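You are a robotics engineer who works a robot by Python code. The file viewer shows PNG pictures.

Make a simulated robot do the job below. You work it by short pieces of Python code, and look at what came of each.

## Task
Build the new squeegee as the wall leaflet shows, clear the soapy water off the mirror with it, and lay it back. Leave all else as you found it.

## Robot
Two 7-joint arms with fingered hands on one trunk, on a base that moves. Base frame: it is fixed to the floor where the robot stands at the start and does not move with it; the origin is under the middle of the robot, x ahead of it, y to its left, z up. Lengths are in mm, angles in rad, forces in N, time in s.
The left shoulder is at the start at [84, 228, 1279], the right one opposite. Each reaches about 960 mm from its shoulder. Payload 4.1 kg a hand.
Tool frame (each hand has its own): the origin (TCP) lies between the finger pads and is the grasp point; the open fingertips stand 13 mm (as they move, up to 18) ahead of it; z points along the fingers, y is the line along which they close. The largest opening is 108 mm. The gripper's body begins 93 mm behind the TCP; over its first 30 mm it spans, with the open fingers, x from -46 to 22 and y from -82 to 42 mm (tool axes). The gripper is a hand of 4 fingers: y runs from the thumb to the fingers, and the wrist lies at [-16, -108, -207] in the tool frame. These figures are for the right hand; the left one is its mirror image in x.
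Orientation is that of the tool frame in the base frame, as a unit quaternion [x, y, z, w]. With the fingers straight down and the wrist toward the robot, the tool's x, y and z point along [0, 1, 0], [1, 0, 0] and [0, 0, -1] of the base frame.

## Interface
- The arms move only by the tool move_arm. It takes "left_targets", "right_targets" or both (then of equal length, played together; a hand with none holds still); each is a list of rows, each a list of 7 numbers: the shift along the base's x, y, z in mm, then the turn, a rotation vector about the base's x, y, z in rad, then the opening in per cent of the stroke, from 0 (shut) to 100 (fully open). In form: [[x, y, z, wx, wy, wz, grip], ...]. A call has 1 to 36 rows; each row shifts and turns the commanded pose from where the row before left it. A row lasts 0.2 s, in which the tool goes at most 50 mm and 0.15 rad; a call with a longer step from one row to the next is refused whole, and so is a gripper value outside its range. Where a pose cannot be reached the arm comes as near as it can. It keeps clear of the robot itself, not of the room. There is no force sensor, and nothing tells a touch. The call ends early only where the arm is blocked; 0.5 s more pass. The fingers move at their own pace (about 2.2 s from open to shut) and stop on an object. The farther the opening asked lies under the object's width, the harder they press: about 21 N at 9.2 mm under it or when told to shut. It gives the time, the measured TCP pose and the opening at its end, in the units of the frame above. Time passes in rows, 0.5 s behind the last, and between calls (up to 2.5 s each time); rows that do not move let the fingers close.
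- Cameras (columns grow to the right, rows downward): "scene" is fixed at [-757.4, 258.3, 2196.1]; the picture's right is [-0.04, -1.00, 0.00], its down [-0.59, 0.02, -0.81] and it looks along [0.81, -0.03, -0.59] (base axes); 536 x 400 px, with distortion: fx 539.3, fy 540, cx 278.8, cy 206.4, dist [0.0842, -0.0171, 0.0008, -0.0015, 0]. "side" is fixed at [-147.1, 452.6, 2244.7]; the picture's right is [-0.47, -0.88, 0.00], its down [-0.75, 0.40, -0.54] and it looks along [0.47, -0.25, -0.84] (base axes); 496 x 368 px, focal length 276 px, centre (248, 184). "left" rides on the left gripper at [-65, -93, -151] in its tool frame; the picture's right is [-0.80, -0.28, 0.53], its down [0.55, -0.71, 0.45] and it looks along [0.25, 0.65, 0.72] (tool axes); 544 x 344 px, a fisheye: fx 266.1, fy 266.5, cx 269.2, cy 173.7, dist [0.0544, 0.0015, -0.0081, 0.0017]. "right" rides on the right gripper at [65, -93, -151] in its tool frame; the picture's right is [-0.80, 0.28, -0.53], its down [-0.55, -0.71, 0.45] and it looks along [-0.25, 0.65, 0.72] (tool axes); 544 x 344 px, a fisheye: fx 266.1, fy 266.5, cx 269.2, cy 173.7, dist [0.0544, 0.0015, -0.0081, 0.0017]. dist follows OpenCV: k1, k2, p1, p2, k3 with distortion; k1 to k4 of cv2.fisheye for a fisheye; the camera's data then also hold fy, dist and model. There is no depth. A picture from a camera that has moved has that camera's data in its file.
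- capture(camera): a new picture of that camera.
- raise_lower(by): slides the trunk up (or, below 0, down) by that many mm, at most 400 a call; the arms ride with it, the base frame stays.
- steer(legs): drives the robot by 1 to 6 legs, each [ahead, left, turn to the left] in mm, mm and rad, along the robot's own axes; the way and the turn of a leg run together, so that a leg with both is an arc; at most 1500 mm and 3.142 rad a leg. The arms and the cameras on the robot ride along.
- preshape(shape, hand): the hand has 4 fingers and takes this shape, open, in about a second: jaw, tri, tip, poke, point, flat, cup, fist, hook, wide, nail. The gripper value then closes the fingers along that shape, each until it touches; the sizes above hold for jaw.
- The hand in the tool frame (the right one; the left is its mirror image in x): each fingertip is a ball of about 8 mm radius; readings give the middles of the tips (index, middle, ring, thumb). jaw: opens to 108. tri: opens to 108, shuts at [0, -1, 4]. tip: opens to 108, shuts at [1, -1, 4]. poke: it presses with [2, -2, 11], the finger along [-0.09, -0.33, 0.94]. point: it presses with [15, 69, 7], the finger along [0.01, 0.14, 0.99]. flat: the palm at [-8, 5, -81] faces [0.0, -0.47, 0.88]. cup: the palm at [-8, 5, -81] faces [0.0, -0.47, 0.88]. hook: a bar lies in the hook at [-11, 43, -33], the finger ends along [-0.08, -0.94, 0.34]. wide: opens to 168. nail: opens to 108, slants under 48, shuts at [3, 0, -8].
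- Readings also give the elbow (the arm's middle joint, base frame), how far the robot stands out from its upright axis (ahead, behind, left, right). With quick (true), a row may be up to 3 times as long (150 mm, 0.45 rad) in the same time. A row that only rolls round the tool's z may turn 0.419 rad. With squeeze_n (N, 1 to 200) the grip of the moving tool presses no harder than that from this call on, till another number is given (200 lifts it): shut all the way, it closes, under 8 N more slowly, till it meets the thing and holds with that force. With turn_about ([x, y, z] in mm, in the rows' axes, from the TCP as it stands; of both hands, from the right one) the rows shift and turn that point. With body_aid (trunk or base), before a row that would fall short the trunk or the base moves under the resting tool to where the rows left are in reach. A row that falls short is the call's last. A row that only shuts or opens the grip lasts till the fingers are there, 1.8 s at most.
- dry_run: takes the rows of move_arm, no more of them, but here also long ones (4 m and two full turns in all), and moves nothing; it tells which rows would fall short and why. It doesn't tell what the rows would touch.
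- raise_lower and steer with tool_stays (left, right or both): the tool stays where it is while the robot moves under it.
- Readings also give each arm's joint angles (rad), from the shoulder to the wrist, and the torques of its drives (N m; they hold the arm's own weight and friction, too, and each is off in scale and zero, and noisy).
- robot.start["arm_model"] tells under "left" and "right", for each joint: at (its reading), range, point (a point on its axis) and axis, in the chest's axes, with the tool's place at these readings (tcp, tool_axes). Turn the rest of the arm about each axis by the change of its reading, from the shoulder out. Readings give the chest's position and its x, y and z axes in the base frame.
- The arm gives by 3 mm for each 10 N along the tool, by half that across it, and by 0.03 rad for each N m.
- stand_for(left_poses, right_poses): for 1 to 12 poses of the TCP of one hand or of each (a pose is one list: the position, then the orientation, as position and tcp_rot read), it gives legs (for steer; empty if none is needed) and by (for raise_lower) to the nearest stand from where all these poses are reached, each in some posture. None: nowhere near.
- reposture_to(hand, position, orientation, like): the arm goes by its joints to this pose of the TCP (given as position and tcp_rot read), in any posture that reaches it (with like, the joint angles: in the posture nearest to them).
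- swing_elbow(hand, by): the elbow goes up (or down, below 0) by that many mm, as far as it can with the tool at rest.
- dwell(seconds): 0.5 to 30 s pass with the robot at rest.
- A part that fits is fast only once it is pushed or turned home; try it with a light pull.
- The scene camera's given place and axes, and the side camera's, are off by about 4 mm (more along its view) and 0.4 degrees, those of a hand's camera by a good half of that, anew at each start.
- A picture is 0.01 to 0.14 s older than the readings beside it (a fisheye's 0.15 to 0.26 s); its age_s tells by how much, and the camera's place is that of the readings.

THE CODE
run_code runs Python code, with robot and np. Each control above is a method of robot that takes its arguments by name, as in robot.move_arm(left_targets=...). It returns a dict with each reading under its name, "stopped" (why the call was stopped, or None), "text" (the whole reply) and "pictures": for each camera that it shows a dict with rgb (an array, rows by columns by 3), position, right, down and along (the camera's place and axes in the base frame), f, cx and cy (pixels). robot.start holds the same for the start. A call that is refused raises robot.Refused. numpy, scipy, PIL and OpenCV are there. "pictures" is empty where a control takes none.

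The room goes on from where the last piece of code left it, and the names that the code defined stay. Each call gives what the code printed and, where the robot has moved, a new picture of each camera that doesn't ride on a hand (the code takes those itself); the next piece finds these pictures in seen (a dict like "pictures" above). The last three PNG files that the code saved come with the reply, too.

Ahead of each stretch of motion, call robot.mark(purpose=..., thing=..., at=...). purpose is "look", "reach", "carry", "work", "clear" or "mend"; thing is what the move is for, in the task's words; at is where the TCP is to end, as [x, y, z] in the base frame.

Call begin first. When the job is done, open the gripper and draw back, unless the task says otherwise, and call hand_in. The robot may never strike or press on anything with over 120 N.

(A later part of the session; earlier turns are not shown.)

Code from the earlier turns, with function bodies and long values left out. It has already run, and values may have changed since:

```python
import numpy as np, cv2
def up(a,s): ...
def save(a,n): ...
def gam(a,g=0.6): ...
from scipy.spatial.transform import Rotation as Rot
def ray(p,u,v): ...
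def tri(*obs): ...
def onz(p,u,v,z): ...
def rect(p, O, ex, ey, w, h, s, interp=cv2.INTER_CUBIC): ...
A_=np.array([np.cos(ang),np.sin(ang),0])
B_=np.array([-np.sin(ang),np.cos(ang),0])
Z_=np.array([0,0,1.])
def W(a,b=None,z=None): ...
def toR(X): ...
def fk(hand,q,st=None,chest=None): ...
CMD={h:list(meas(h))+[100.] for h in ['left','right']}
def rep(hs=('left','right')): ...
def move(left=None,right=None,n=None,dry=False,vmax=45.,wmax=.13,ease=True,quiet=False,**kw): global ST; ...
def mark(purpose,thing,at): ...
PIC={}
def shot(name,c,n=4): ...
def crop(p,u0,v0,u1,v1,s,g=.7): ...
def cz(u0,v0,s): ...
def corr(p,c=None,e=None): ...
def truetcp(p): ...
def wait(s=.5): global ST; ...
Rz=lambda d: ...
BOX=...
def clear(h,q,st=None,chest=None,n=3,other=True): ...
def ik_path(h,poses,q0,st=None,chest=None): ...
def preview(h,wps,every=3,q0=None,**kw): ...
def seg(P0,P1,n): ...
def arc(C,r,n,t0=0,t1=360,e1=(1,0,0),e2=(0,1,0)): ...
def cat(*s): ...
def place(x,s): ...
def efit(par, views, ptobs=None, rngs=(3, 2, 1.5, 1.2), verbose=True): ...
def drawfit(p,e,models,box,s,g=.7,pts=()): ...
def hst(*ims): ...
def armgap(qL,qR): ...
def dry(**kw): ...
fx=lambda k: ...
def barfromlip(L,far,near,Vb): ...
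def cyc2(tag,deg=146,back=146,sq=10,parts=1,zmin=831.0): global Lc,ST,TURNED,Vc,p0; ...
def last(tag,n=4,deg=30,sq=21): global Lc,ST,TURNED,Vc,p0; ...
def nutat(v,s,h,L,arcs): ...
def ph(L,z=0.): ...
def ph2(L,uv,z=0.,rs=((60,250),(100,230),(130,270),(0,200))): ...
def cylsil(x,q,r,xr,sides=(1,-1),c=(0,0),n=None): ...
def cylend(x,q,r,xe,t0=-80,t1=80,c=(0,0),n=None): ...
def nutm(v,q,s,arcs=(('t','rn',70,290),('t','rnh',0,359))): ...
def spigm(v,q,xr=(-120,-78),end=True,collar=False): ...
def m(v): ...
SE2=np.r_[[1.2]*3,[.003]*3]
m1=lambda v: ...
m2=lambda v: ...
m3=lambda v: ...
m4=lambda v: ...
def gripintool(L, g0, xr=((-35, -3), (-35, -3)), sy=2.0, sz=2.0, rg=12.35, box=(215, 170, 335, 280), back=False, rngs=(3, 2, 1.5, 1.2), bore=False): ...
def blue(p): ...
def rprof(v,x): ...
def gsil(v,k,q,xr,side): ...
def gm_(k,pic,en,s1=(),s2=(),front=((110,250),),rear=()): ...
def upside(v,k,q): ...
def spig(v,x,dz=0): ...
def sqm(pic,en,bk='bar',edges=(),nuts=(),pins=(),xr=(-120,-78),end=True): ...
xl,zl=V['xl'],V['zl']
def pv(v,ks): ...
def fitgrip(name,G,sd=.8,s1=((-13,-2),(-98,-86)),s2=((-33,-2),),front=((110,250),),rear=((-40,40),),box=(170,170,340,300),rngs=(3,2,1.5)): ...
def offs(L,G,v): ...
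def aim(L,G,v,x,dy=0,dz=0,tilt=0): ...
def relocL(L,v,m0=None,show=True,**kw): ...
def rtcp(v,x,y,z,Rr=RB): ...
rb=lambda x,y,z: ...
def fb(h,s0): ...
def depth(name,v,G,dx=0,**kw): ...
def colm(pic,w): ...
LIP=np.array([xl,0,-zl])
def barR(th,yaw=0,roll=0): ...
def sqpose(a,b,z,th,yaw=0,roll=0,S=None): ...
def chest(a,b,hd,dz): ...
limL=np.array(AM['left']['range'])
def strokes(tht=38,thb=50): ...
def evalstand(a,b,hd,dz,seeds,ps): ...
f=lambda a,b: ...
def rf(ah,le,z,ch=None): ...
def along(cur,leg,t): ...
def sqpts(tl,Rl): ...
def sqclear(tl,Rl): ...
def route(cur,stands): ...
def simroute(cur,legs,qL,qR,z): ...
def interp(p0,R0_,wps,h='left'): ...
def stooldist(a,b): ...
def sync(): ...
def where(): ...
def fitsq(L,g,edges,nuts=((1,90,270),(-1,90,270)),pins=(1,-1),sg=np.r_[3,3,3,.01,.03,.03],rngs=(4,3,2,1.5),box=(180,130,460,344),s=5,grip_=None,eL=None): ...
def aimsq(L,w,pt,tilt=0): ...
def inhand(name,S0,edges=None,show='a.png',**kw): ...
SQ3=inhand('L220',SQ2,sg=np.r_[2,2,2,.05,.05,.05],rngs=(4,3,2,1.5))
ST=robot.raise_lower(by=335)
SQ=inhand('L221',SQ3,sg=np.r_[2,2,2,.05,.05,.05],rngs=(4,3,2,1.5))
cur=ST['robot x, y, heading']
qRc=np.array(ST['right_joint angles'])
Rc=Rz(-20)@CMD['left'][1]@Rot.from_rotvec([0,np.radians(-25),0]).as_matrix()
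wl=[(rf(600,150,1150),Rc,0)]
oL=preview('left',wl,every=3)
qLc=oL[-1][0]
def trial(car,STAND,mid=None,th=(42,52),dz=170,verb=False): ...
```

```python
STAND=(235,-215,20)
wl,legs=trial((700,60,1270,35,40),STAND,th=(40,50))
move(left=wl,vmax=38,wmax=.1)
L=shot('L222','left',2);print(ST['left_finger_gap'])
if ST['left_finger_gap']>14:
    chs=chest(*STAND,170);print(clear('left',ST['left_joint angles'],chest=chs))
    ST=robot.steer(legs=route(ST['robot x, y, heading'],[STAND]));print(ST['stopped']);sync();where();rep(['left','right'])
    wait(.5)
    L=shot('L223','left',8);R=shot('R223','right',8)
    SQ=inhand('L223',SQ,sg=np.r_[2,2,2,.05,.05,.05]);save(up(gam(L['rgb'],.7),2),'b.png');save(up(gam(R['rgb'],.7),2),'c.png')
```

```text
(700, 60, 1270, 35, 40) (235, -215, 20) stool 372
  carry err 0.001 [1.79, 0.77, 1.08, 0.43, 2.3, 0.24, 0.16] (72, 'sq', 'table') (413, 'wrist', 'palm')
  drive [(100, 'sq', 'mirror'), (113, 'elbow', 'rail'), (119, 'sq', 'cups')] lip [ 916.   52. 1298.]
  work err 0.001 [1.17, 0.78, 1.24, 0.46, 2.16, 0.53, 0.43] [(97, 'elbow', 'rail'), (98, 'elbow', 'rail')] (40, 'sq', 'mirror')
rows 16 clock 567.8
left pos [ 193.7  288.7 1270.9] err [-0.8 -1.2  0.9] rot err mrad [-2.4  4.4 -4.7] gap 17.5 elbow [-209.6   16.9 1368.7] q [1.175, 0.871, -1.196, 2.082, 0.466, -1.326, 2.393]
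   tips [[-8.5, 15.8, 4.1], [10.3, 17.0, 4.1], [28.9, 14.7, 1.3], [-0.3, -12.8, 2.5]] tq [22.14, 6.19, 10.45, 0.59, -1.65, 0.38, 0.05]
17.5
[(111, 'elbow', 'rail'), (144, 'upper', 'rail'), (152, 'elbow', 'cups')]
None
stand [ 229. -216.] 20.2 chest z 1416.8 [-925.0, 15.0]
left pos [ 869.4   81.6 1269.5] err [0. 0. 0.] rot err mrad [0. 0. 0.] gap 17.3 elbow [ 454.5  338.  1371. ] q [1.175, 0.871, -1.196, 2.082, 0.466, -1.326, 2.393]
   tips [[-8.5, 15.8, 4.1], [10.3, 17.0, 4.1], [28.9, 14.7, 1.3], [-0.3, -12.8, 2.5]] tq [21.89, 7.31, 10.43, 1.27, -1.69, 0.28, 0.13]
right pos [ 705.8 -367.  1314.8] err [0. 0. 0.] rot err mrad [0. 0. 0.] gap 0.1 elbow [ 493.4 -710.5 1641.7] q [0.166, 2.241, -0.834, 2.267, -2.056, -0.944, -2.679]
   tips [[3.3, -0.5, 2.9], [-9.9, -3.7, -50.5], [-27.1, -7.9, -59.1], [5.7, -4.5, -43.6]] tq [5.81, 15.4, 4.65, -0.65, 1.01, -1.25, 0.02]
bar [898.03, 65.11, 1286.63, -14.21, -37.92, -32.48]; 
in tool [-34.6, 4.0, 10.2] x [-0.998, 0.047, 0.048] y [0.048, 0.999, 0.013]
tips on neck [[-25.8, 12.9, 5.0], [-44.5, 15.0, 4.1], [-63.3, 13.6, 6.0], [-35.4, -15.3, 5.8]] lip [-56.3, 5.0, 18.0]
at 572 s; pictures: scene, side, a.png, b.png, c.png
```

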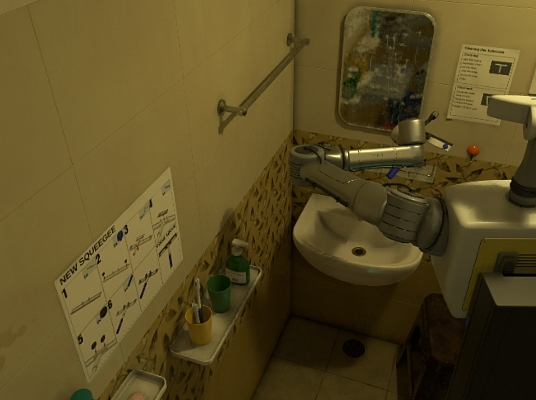

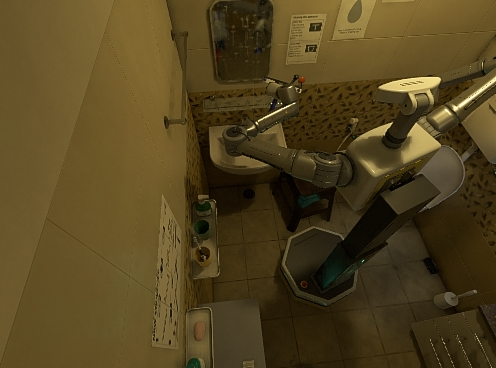

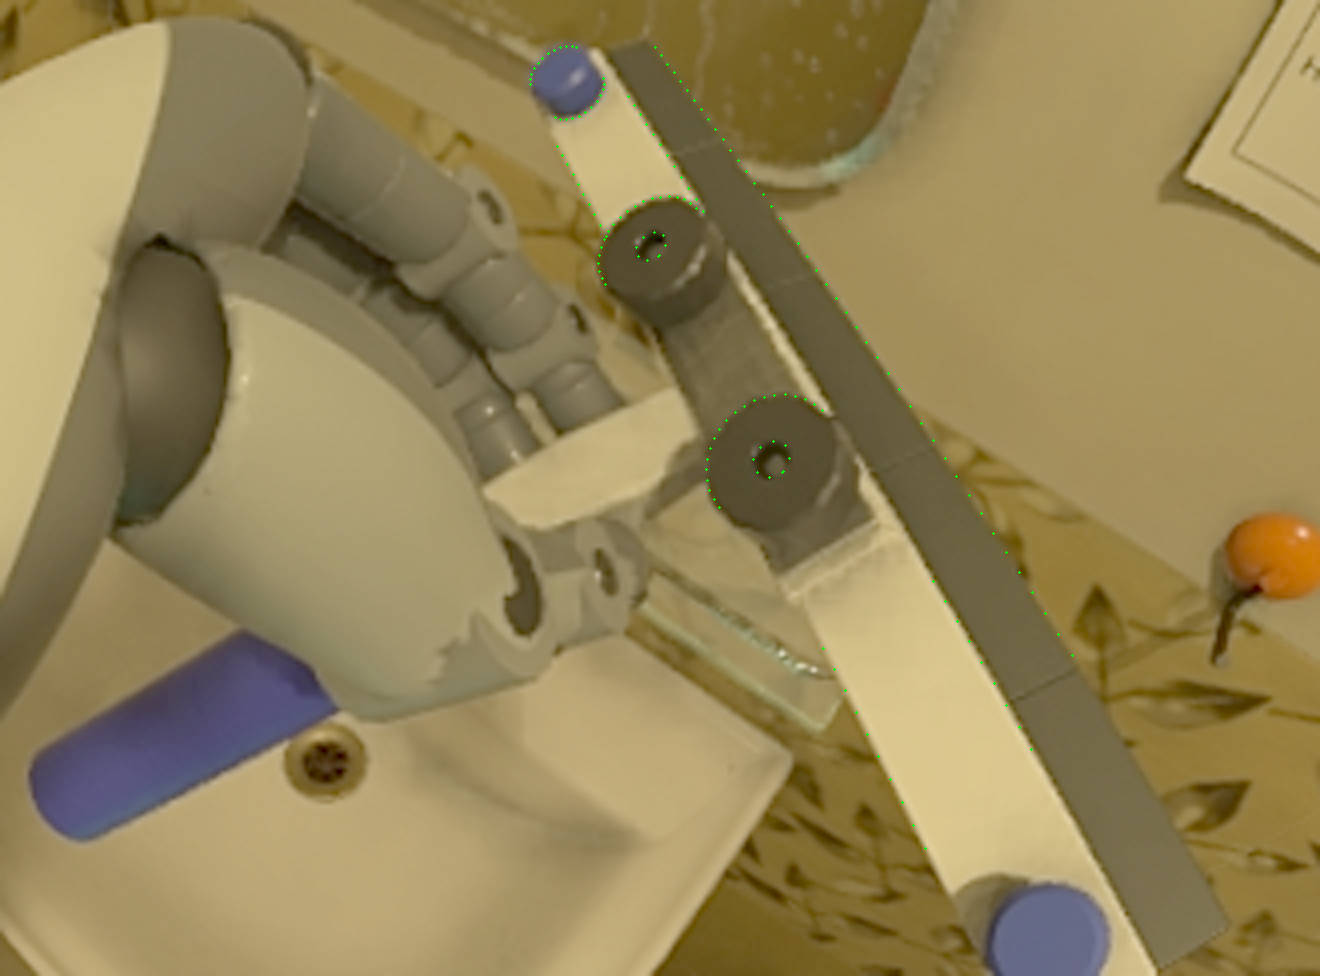

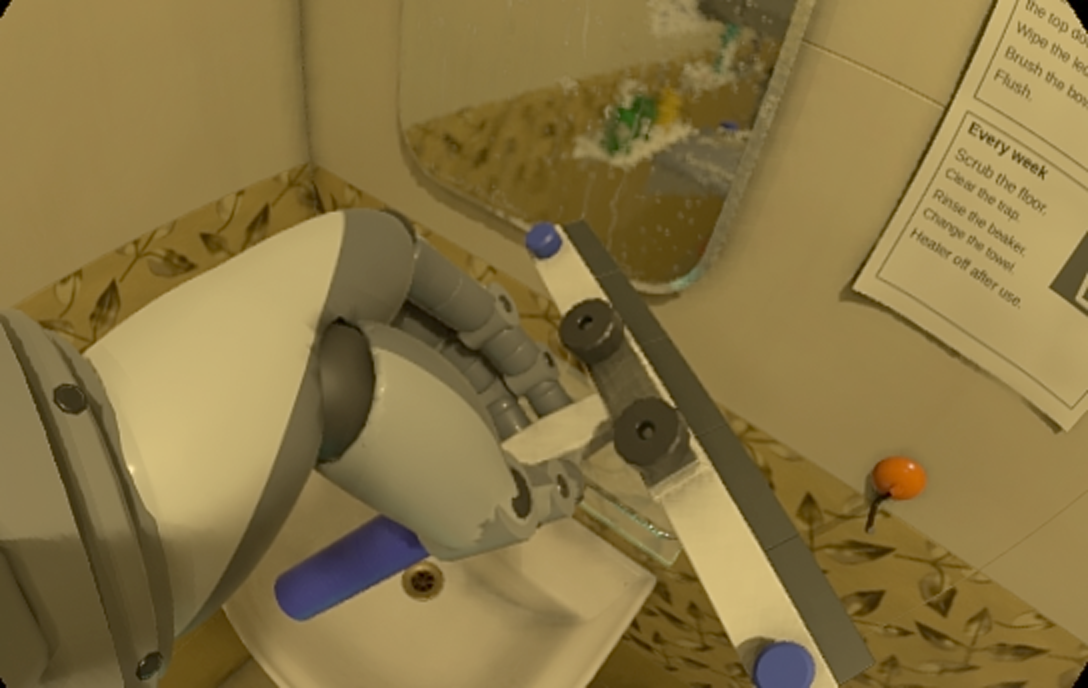

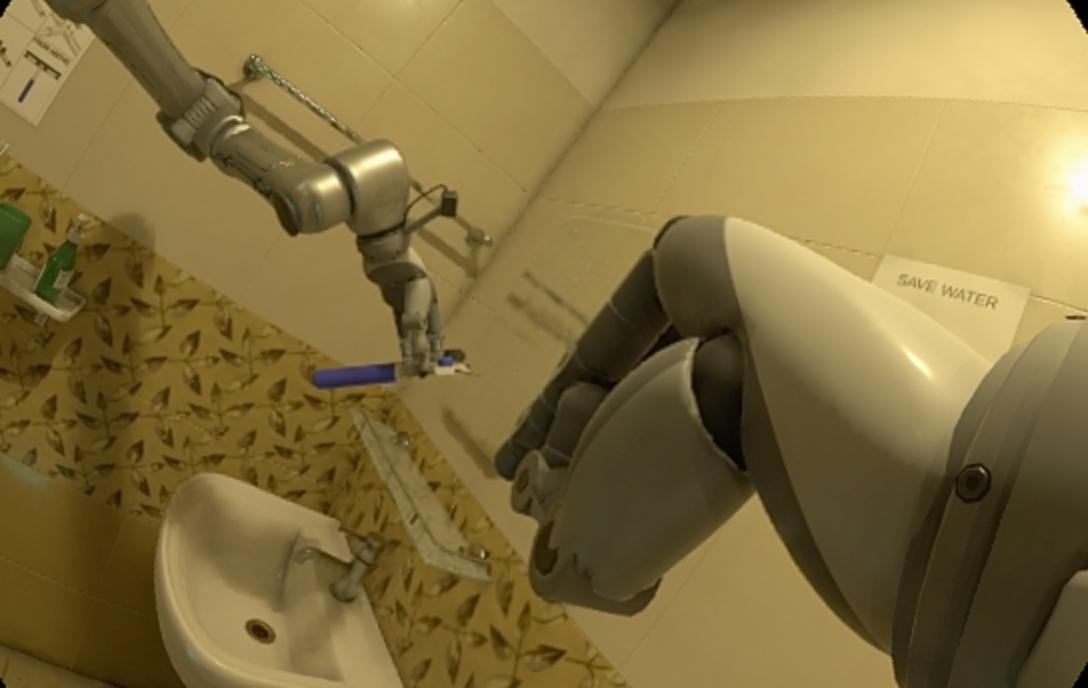

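```python
save(crop(L,190,0,420,160,6,.9),'a.png')
save(gam(rect(corr(L),W(1110,450,1500),-B_,-Z_,420,380,3),.9),'b.png')
```

```text
at 572 s; pictures: a.png, b.png
```

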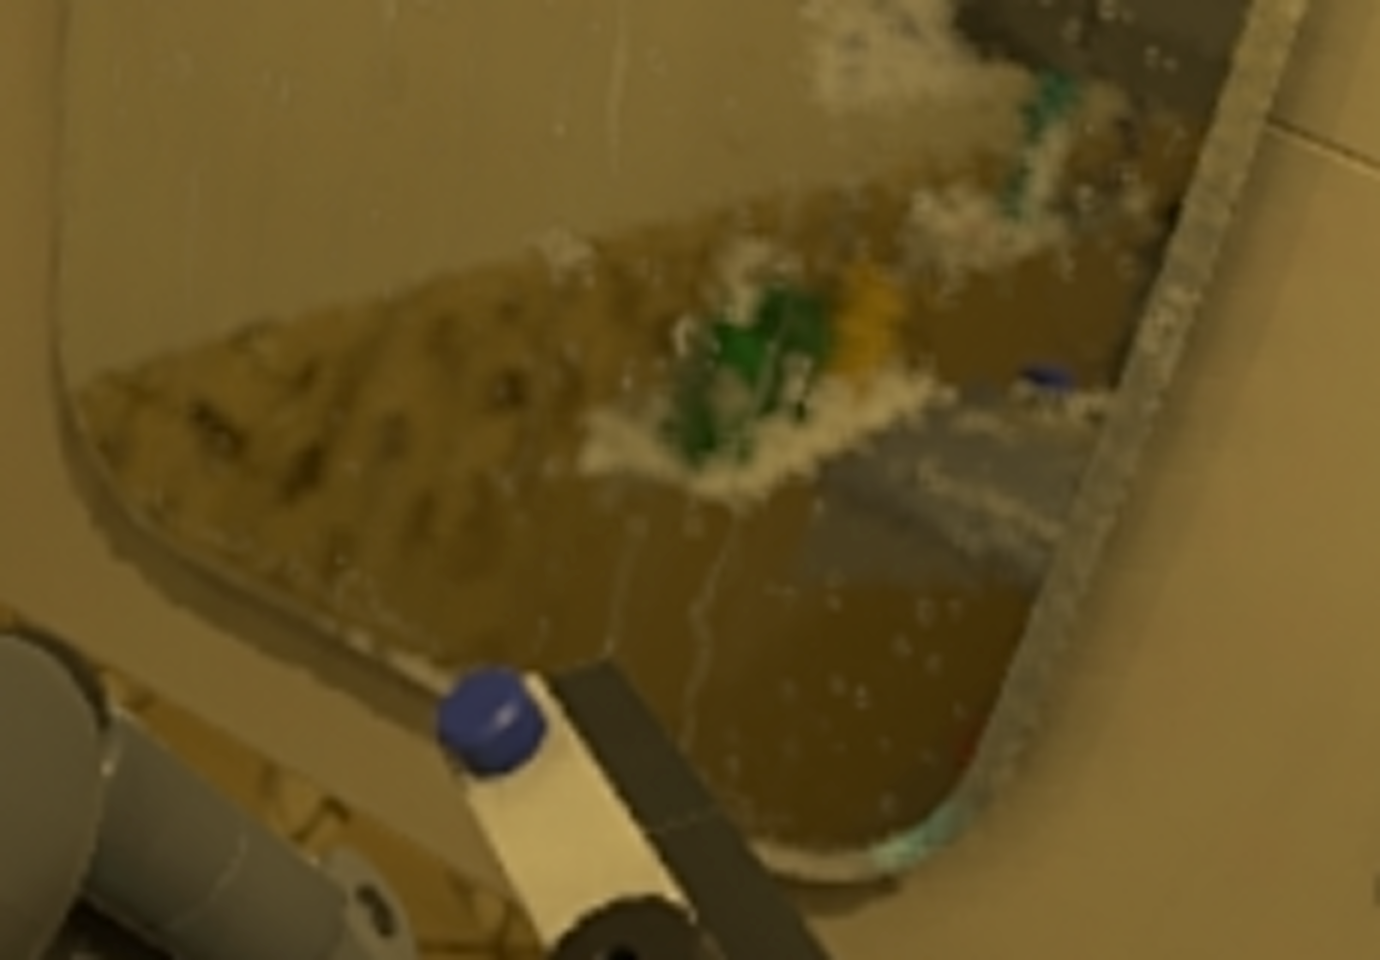

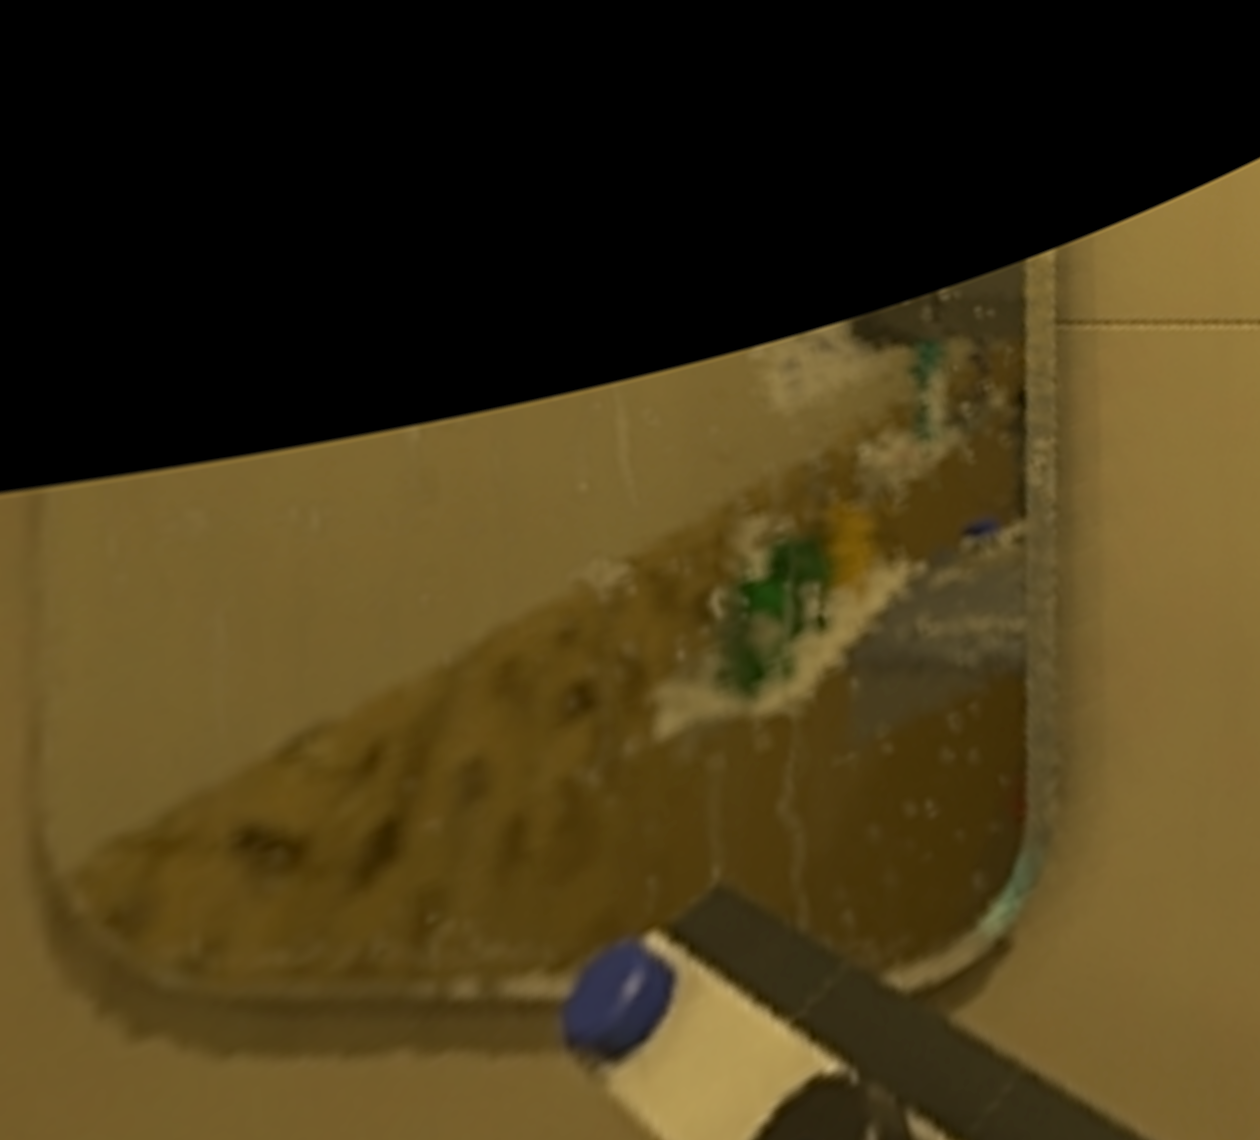

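```python
def mirm(v,parts,inset=0,da=0):
    w=v['mw']/2-inset;h=v['mh']/2-inset;r=v['mr']-inset;S=[]
    for p in parts:
        k,t0,t1=(p,0,1) if isinstance(p,str) else p
        if k in 'LRTB':
            a,b={'L':((w,-h+r),(w,h-r)),'R':((-w,-h+r),(-w,h-r)),'T':((w-r,h),(-w+r,h)),'B':((w-r,-h),(-w+r,-h))}[k];a=np.array(a);b=np.array(b)
            S.append(seg((da,*(a+t0*(b-a))),(da,*(a+t1*(b-a))),int(25*(t1-t0))+2))
        else:
            sy,sz,a0={'tl':(1,1,0),'tr':(-1,1,90),'br':(-1,-1,180),'bl':(1,-1,270)}[k]
            S.append(arc((da,sy*(w-r),sz*(h-r)),r,7,a0+90*t0,a0+90*t1,(0,1,0),(0,0,1)))
    return place(v['m'],cat(*S))
for a in (1085,):
    f=lambda p:gam(rect(p,W(a,450,1690),-B_,-Z_,400,560,1.6),.7)
    ims=[f(PIC['SC0']),f(PIC['SD0']),f(corr(L))]
    for I in ims:
        for b in (100,400): cv2.line(I,(int((450-b)*1.6),0),(int((450-b)*1.6),900),(0,255,0),1)
        for z in (1200,1640): cv2.line(I,(0,int((1690-z)*1.6)),(640,int((1690-z)*1.6)),(0,255,0),1)
    save(hst(*ims),'a.png')
print(toR(corr(L)['position']))
```

```text
[ 769.5   38.5 1425.1]
at 572 s; pictures: a.png
```

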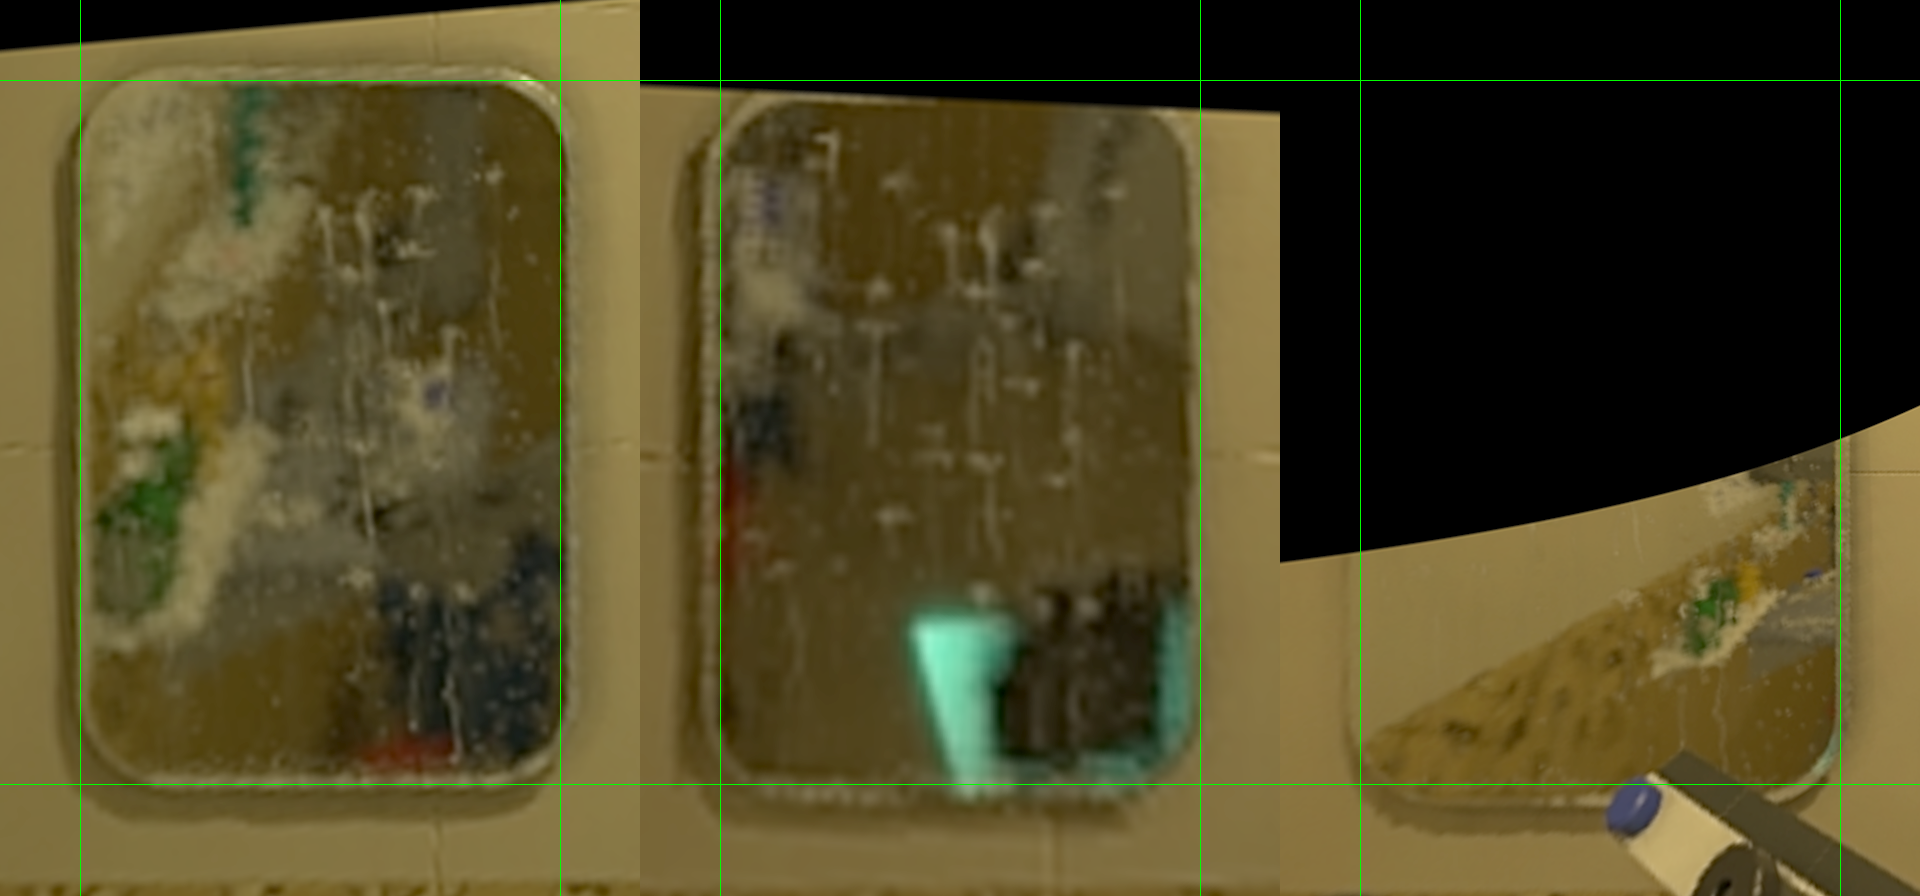

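```python
R=PIC['R223']
save(crop(R,165,90,300,310,5,.9),'a.png');save(crop(L,270,220,360,310,10,.9),'b.png')
```

```text
at 572 s; pictures: a.png, b.png
```

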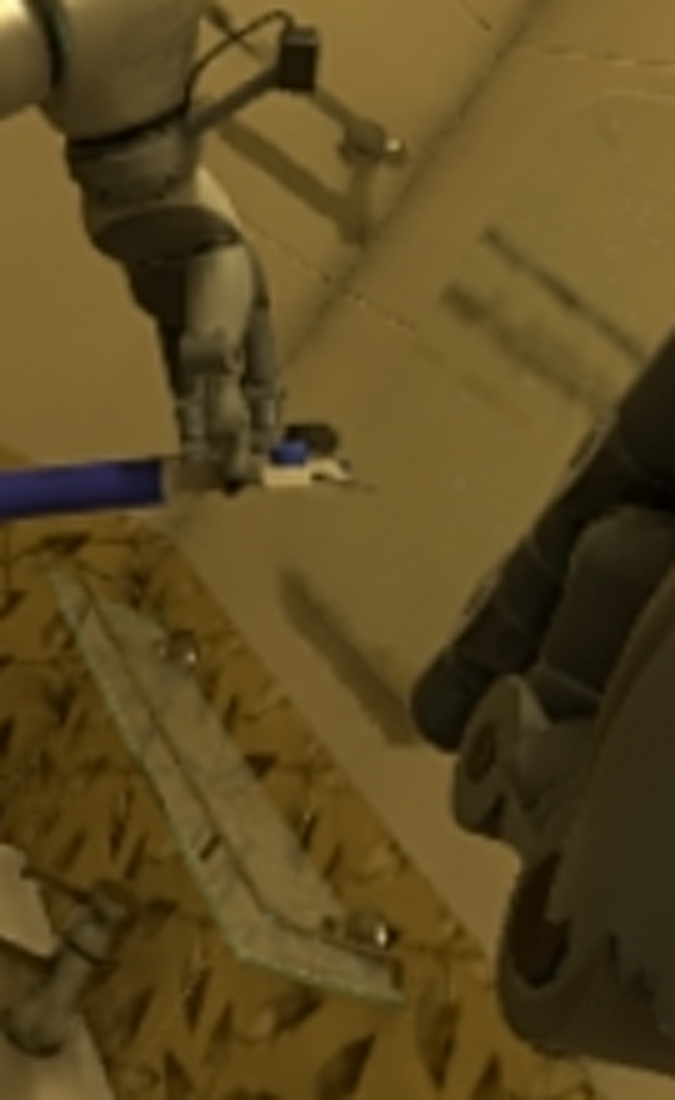

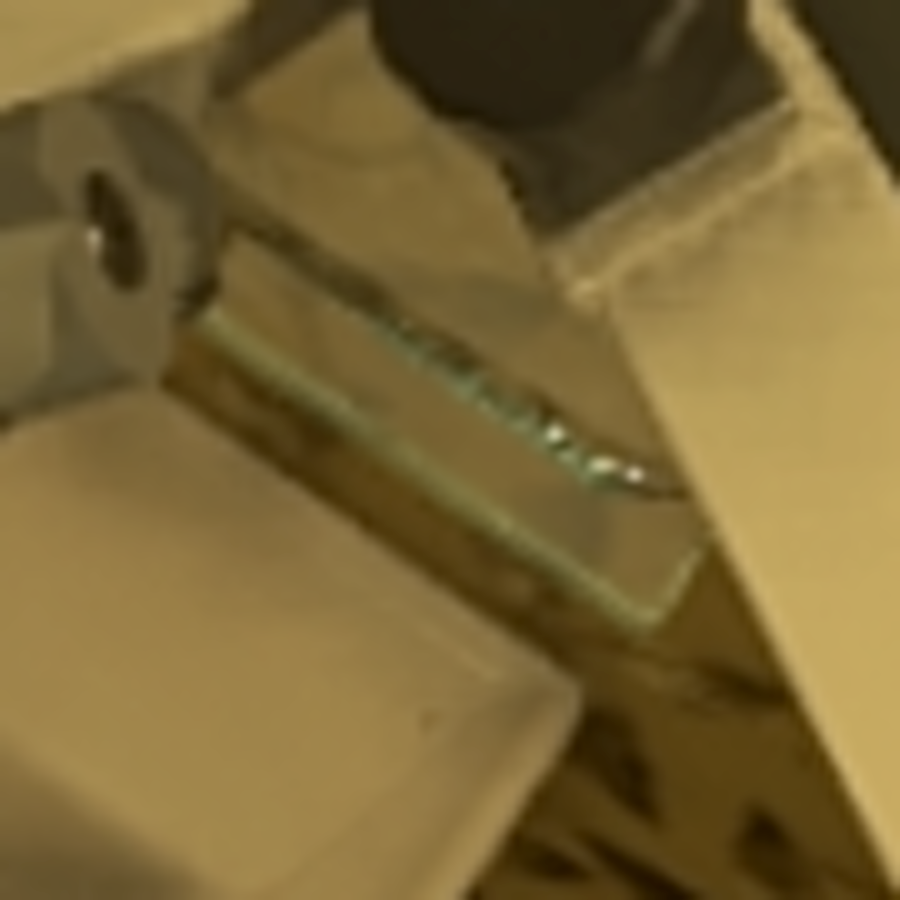

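```python
zL=cz(270,220,10);zR=cz(165,90,5);qL,qR=corr(L),corr(R)
for n,a,b in (('ledge corner',(650,625),(240,955)),('rail bend',(625,480),(268,912))):
    X,e=tri((qL,*zL(*a)),(qR,*zR(*b)));print(n,toR(X).round(),e)
X,e=tri((qL,*zL(650,625)),(qR,*zR(240,955)));print('ledge back',toR(onz(qR,*zR(403,1003),X[2])).round(),'left front',toR(onz(qR,*zR(50,570),X[2])).round())
X,e=tri((qL,*zL(578,695)),(qR,197.5,333));print('basin corner?',toR(X).round(),e)
save(crop(R,205,165,250,200,24,.8),'a.png')
```

```text
ledge corner [ 984.    6. 1059.] [0.2, 0.2]
rail bend [ 993.   22. 1080.] [2.5, 2.5]
ledge back [1100.    7. 1059.] left front [ 985.  510. 1059.]
basin corner? [1052.   -1.  882.] [9.4, 9.4]
at 572 s; pictures: a.png
```

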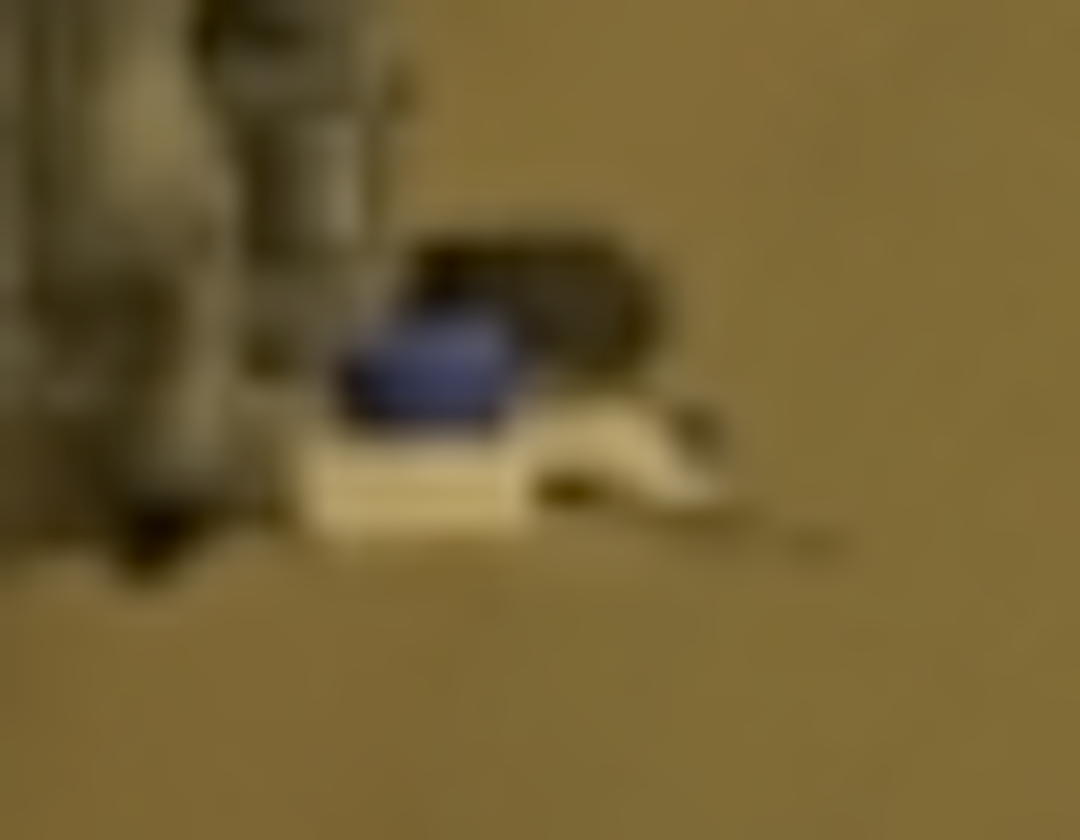

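```python
BOX['fwall']=([1100,-1300,0],[1400,900,2500]);BOX['glass']=([982,0,1050],[1105,515,1090]);BOX['mirror']=([1082,92,1188],[1105,410,1648]);BOX['basin']=([710,-10,640],[1105,500,835])
SQ=(np.array([-34.4,3.5,9.4]),SQ[1])
w1=[(*sqpose(985,200,1470,46,yaw=-14),0)];w2=[(*sqpose(1040,290,1610,42),0)]
ps=interp(*CMD['left'][:2],w1+w2);o=ik_path('left',ps,ST['left_joint angles'])
print(min(sqclear(*p) for p in ps),min(clear('left',q,n=1)[0] for q,e in o),o[-1][0].round(2));print(dry(left=w1+w2))
mark('carry','the new squeegee to the top of the mirror',w2[0][0])
move(left=w1,vmax=38,wmax=.1)
wait(.5);L=shot('L224','left',8);save(up(gam(L['rgb'],.9),2),'a.png')
```

```text
(27, 'sq', 'mirror') (96, 'elbow', 'rail') [ 1.7  0.8 -1.1  1.2  0.7 -1.5  2.2]
every row is in reach
rows 8 clock 574.3
left pos [ 935.3  210.3 1442.1] err [ 0.4 -0.1  1.3] rot err mrad [2.2 1.4 1.2] gap 17.6 elbow [ 477.3  327.1 1463.4] q [1.44, 0.899, -1.082, 1.768, 0.667, -1.484, 2.358]
   tips [[-8.5, 15.8, 4.1], [10.3, 17.0, 4.1], [28.9, 14.7, 1.3], [-0.3, -12.8, 2.5]] tq [24.27, 7.32, 9.94, -0.8, -1.72, 0.4, 0.12]
at 575 s; pictures: scene, side, a.png
```

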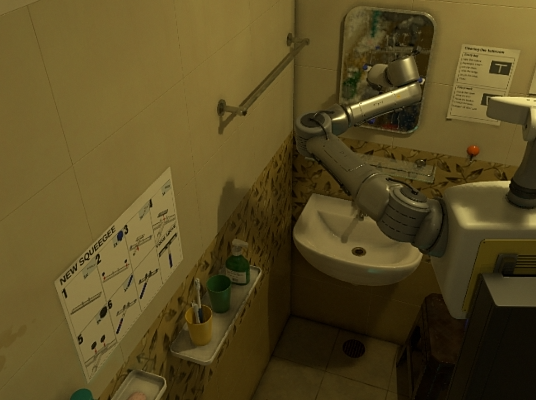

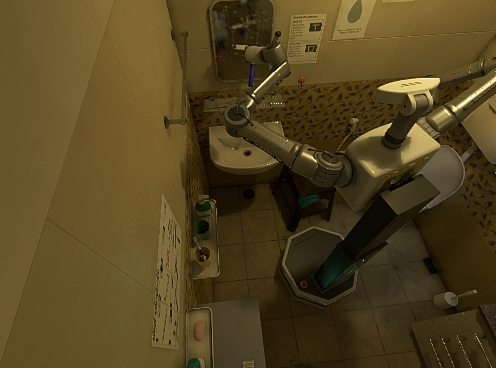

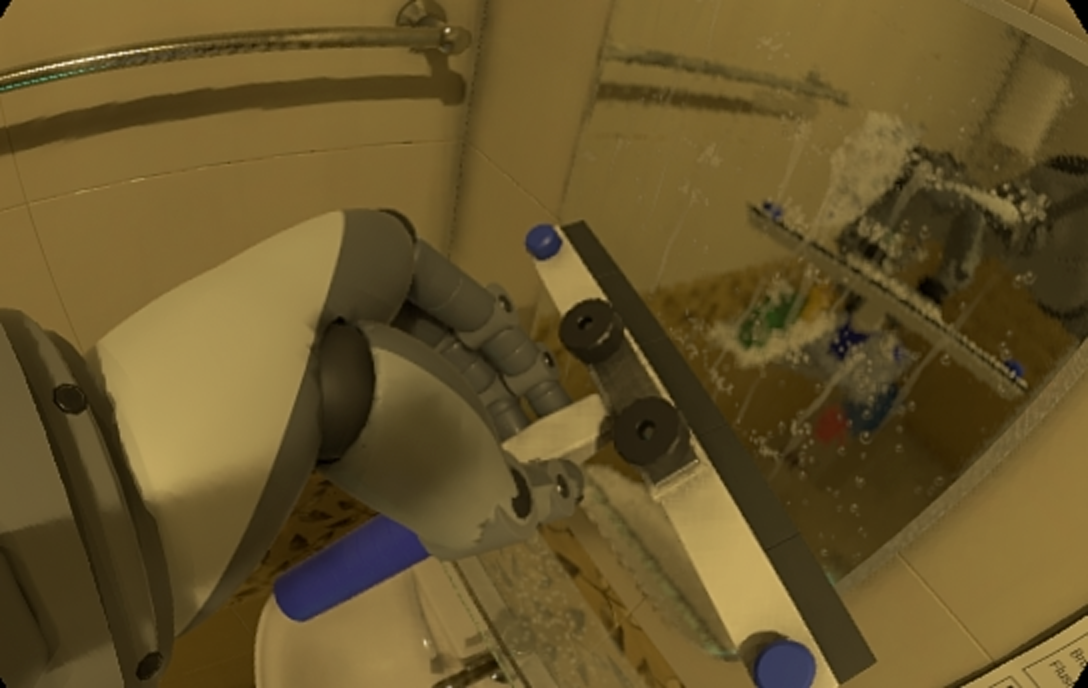

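```python
SQ4=inhand('L224',SQ,sg=np.r_[2,2,2,.05,.05,.05],show=None)
save(crop(L,360,85,544,215,7,.7),'a.png')
save(hst(gam(rect(corr(L),W(1085,450,1690),-B_,-Z_,400,560,2),.8),gam(rect(corr(PIC['L223']),W(1085,450,1690),-B_,-Z_,400,560,2),.8)),'b.png')
```

```text
bar [966.82, 205.66, 1459.52, -5.26, -43.63, -12.92]; 
in tool [-34.5, 4.6, 10.9] x [-0.997, 0.051, 0.049] y [0.052, 0.999, 0.014]
tips on neck [[-25.7, 12.5, 5.7], [-44.4, 14.6, 4.8], [-63.2, 13.3, 6.7], [-35.4, -15.7, 6.4]] lip [-56.1, 5.6, 18.8]
at 575 s; pictures: a.png, b.png
```

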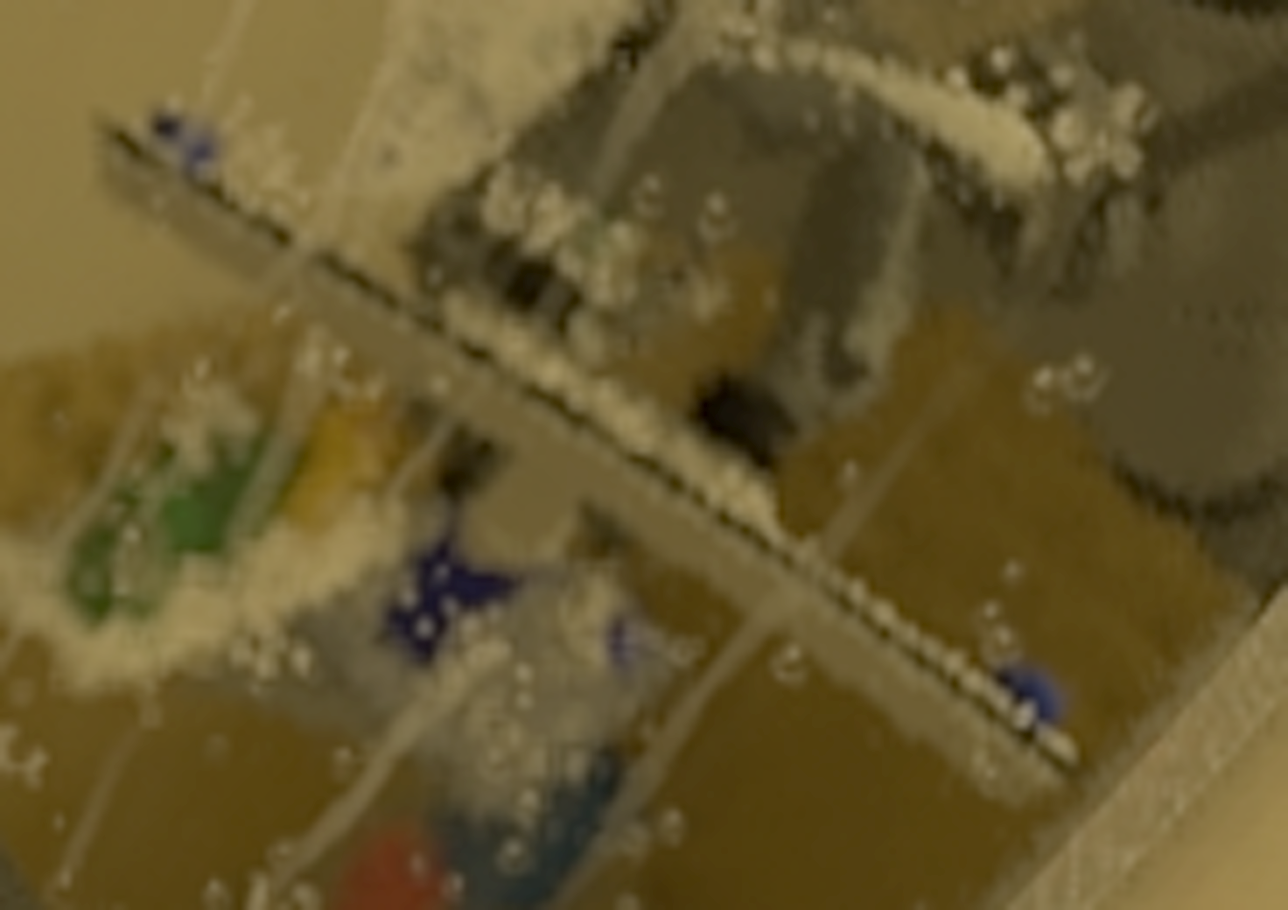

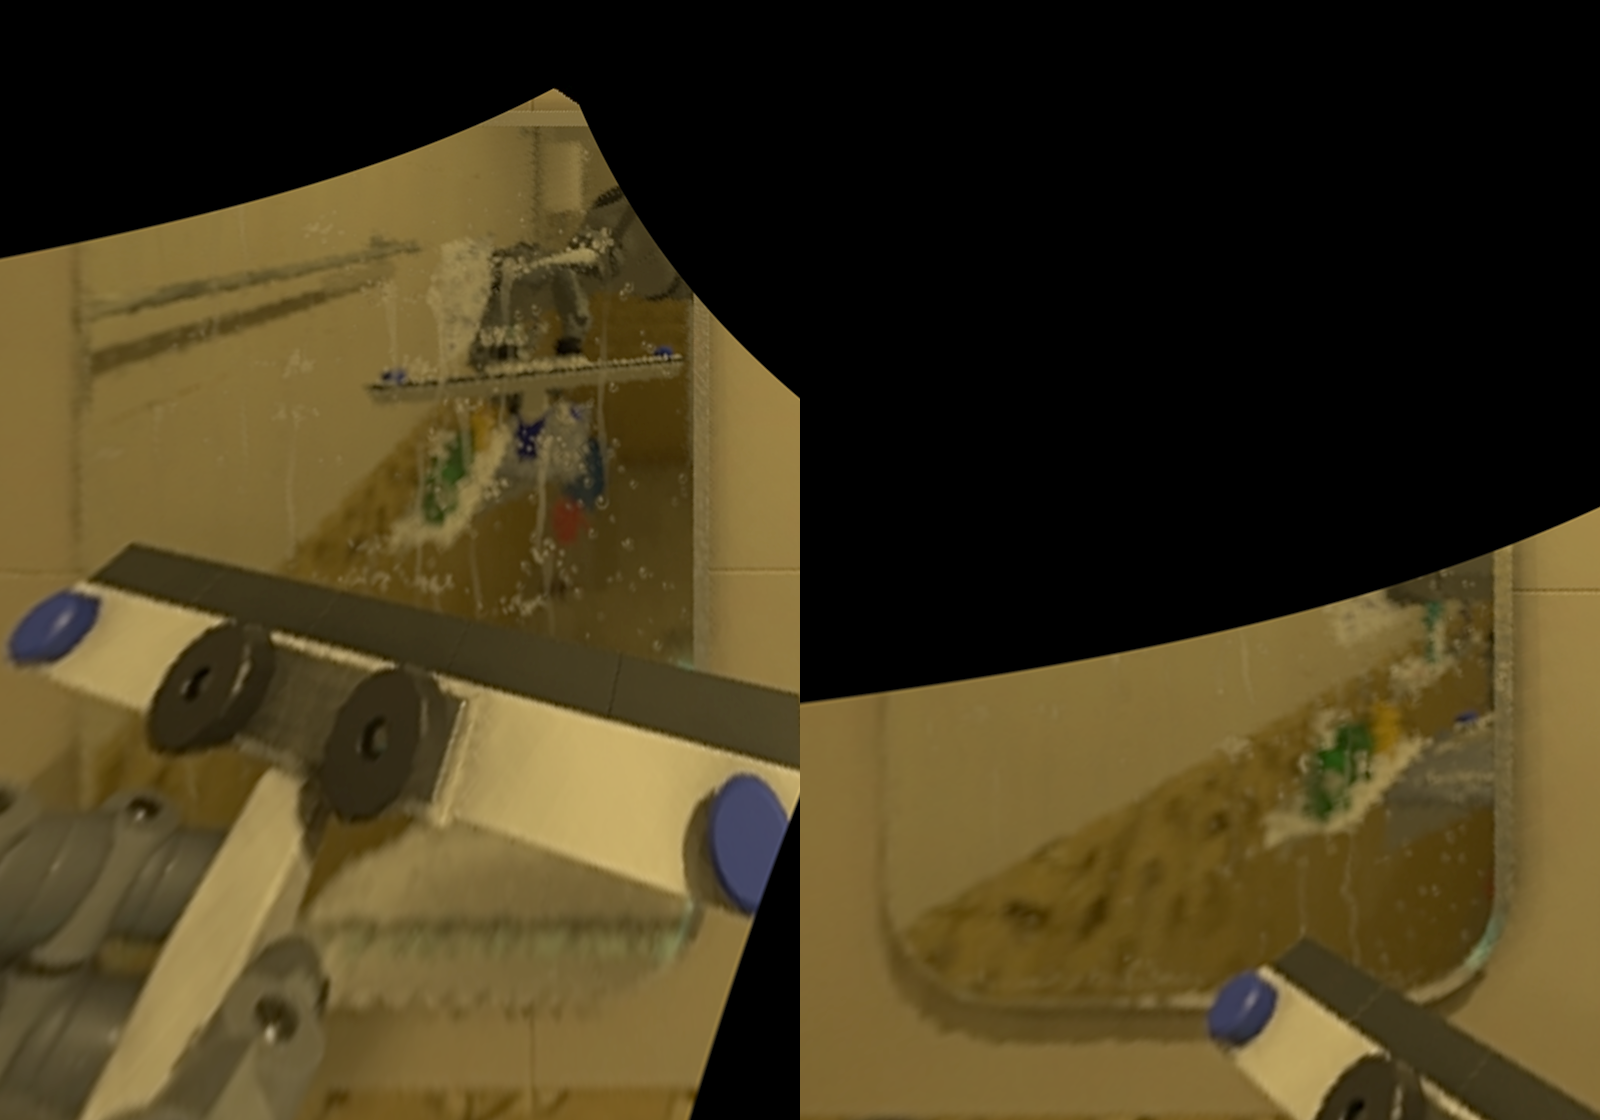

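```python
z7=cz(360,85,7);q=corr(L);tp,Rt=truetcp(L)
def refl(L,S,obs):
    q=corr(L);tp,Rt=truetcp(L)
    for X,uv in obs:
        Xw=tp+Rt@(S[0]+S[1]@np.array(X,float));o,d=ray(q,*uv);t=np.linalg.lstsq(np.stack([d,-A_],1),Xw-o,rcond=None)[0]
        print(X,'at',toR(Xw).round(1),'glass a %.1f'%(toR(Xw)[0]+t[1]/2),'miss',toR(o+t[0]*d-Xw-t[1]*A_).round(1))
for S in (SQ,SQ4): refl(L,S,[((xl,110.4,-zl),z7(105,122)),((xl,-110.4,-zl),z7(1072,775)),((0,99.4,6),z7(185,142)),((0,-99.4,6),z7(1030,697))])
par=dict(m=(np.array([1084,253,1411,0,0,0.]),np.r_[6,6,6,.004,.01,.01]),mw=(300.,8),mh=(432.,10),mr=(42.,8),fw=(7.,2),e1=(np.zeros(6),SE2),e2=(np.zeros(6),SE2))
mA=lambda v:cat(mirm(v,[('R',0,.45),('br',0,.6),('B',0,.45),('bl',0,1)]),mirm(v,[('R',0,.45),('br',0,.6),('L',0,.35)],-v['fw'],2))
mB=lambda v:cat(mirm(v,[('R',.35,.8),('T',.75,.95)]),mirm(v,[('R',.35,.8),('T',.75,.95),('L',.5,.85)],-v['fw'],2))
VM=efit(par,[(PIC['L223'],'e1',mA),(L,'e2',mB)],rngs=(4,3,2,1.5))
save(drawfit(PIC['L223'],VM['e1'],[mA(VM)[0]],(190,0,420,160),6),'a.png');save(drawfit(L,VM['e2'],[mB(VM)[0]],(260,0,544,310),4),'b.png')
```

```text
(np.float64(22.06185562246063), 110.4, np.float64(-6.784978243118015)) at [1011.6  307.2 1471.1] glass a 1084.0 miss [-0.  -0.8 -1.2]
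(np.float64(22.06185562246063), -110.4, np.float64(-6.784978243118015)) at [ 959.3   92.7 1470.6] glass a 1084.7 miss [-0.   3.5 -1. ]
(0, 99.4, 6) at [ 985.   302.4 1465. ] glass a 1084.6 miss [-0.   0.7  0.9]
(0, -99.4, 6) at [ 937.8  109.3 1464.5] glass a 1090.7 miss [ 0.   0.1 -0. ]
(np.float64(22.06185562246063), 110.4, np.float64(-6.784978243118015)) at [1012.8  308.1 1469.8] glass a 1085.7 miss [-0.  -0.5 -0.7]
(np.float64(22.06185562246063), -110.4, np.float64(-6.784978243118015)) at [ 960.9   93.5 1470. ] glass a 1086.0 miss [-0.   2.6 -0.8]
(0, 99.4, 6) at [ 986.2  303.3 1463.8] glass a 1086.3 miss [-0.   1.   1.4]
(0, -99.4, 6) at [ 939.4  110.  1463.9] glass a 1092.3 miss [ 0.  -0.7  0.1]
rms px 0.39 n [(68, 70), (42, 48)]
  m [1082.06  249.72 1409.28   -0.05    0.79    0.66] +- [3.45 2.41 1.63 0.14 0.42 0.5 ]
  mw [293.56] +- [4.07]
  mh [435.67] +- [3.84]
  mr [58.85] +- [1.84]
  fw [8.15] +- [0.16]
  e1 [-0.73  0.39  0.1   0.11 -0.05  0.08] +- [1.25 1.21 1.2  0.15 0.2  0.17]
  e2 [ 0.84 -0.23 -0.03 -0.1  -0.05 -0.07] +- [1.24 1.17 1.19 0.17 0.17 0.18]
at 575 s; pictures: a.png, b.png
```

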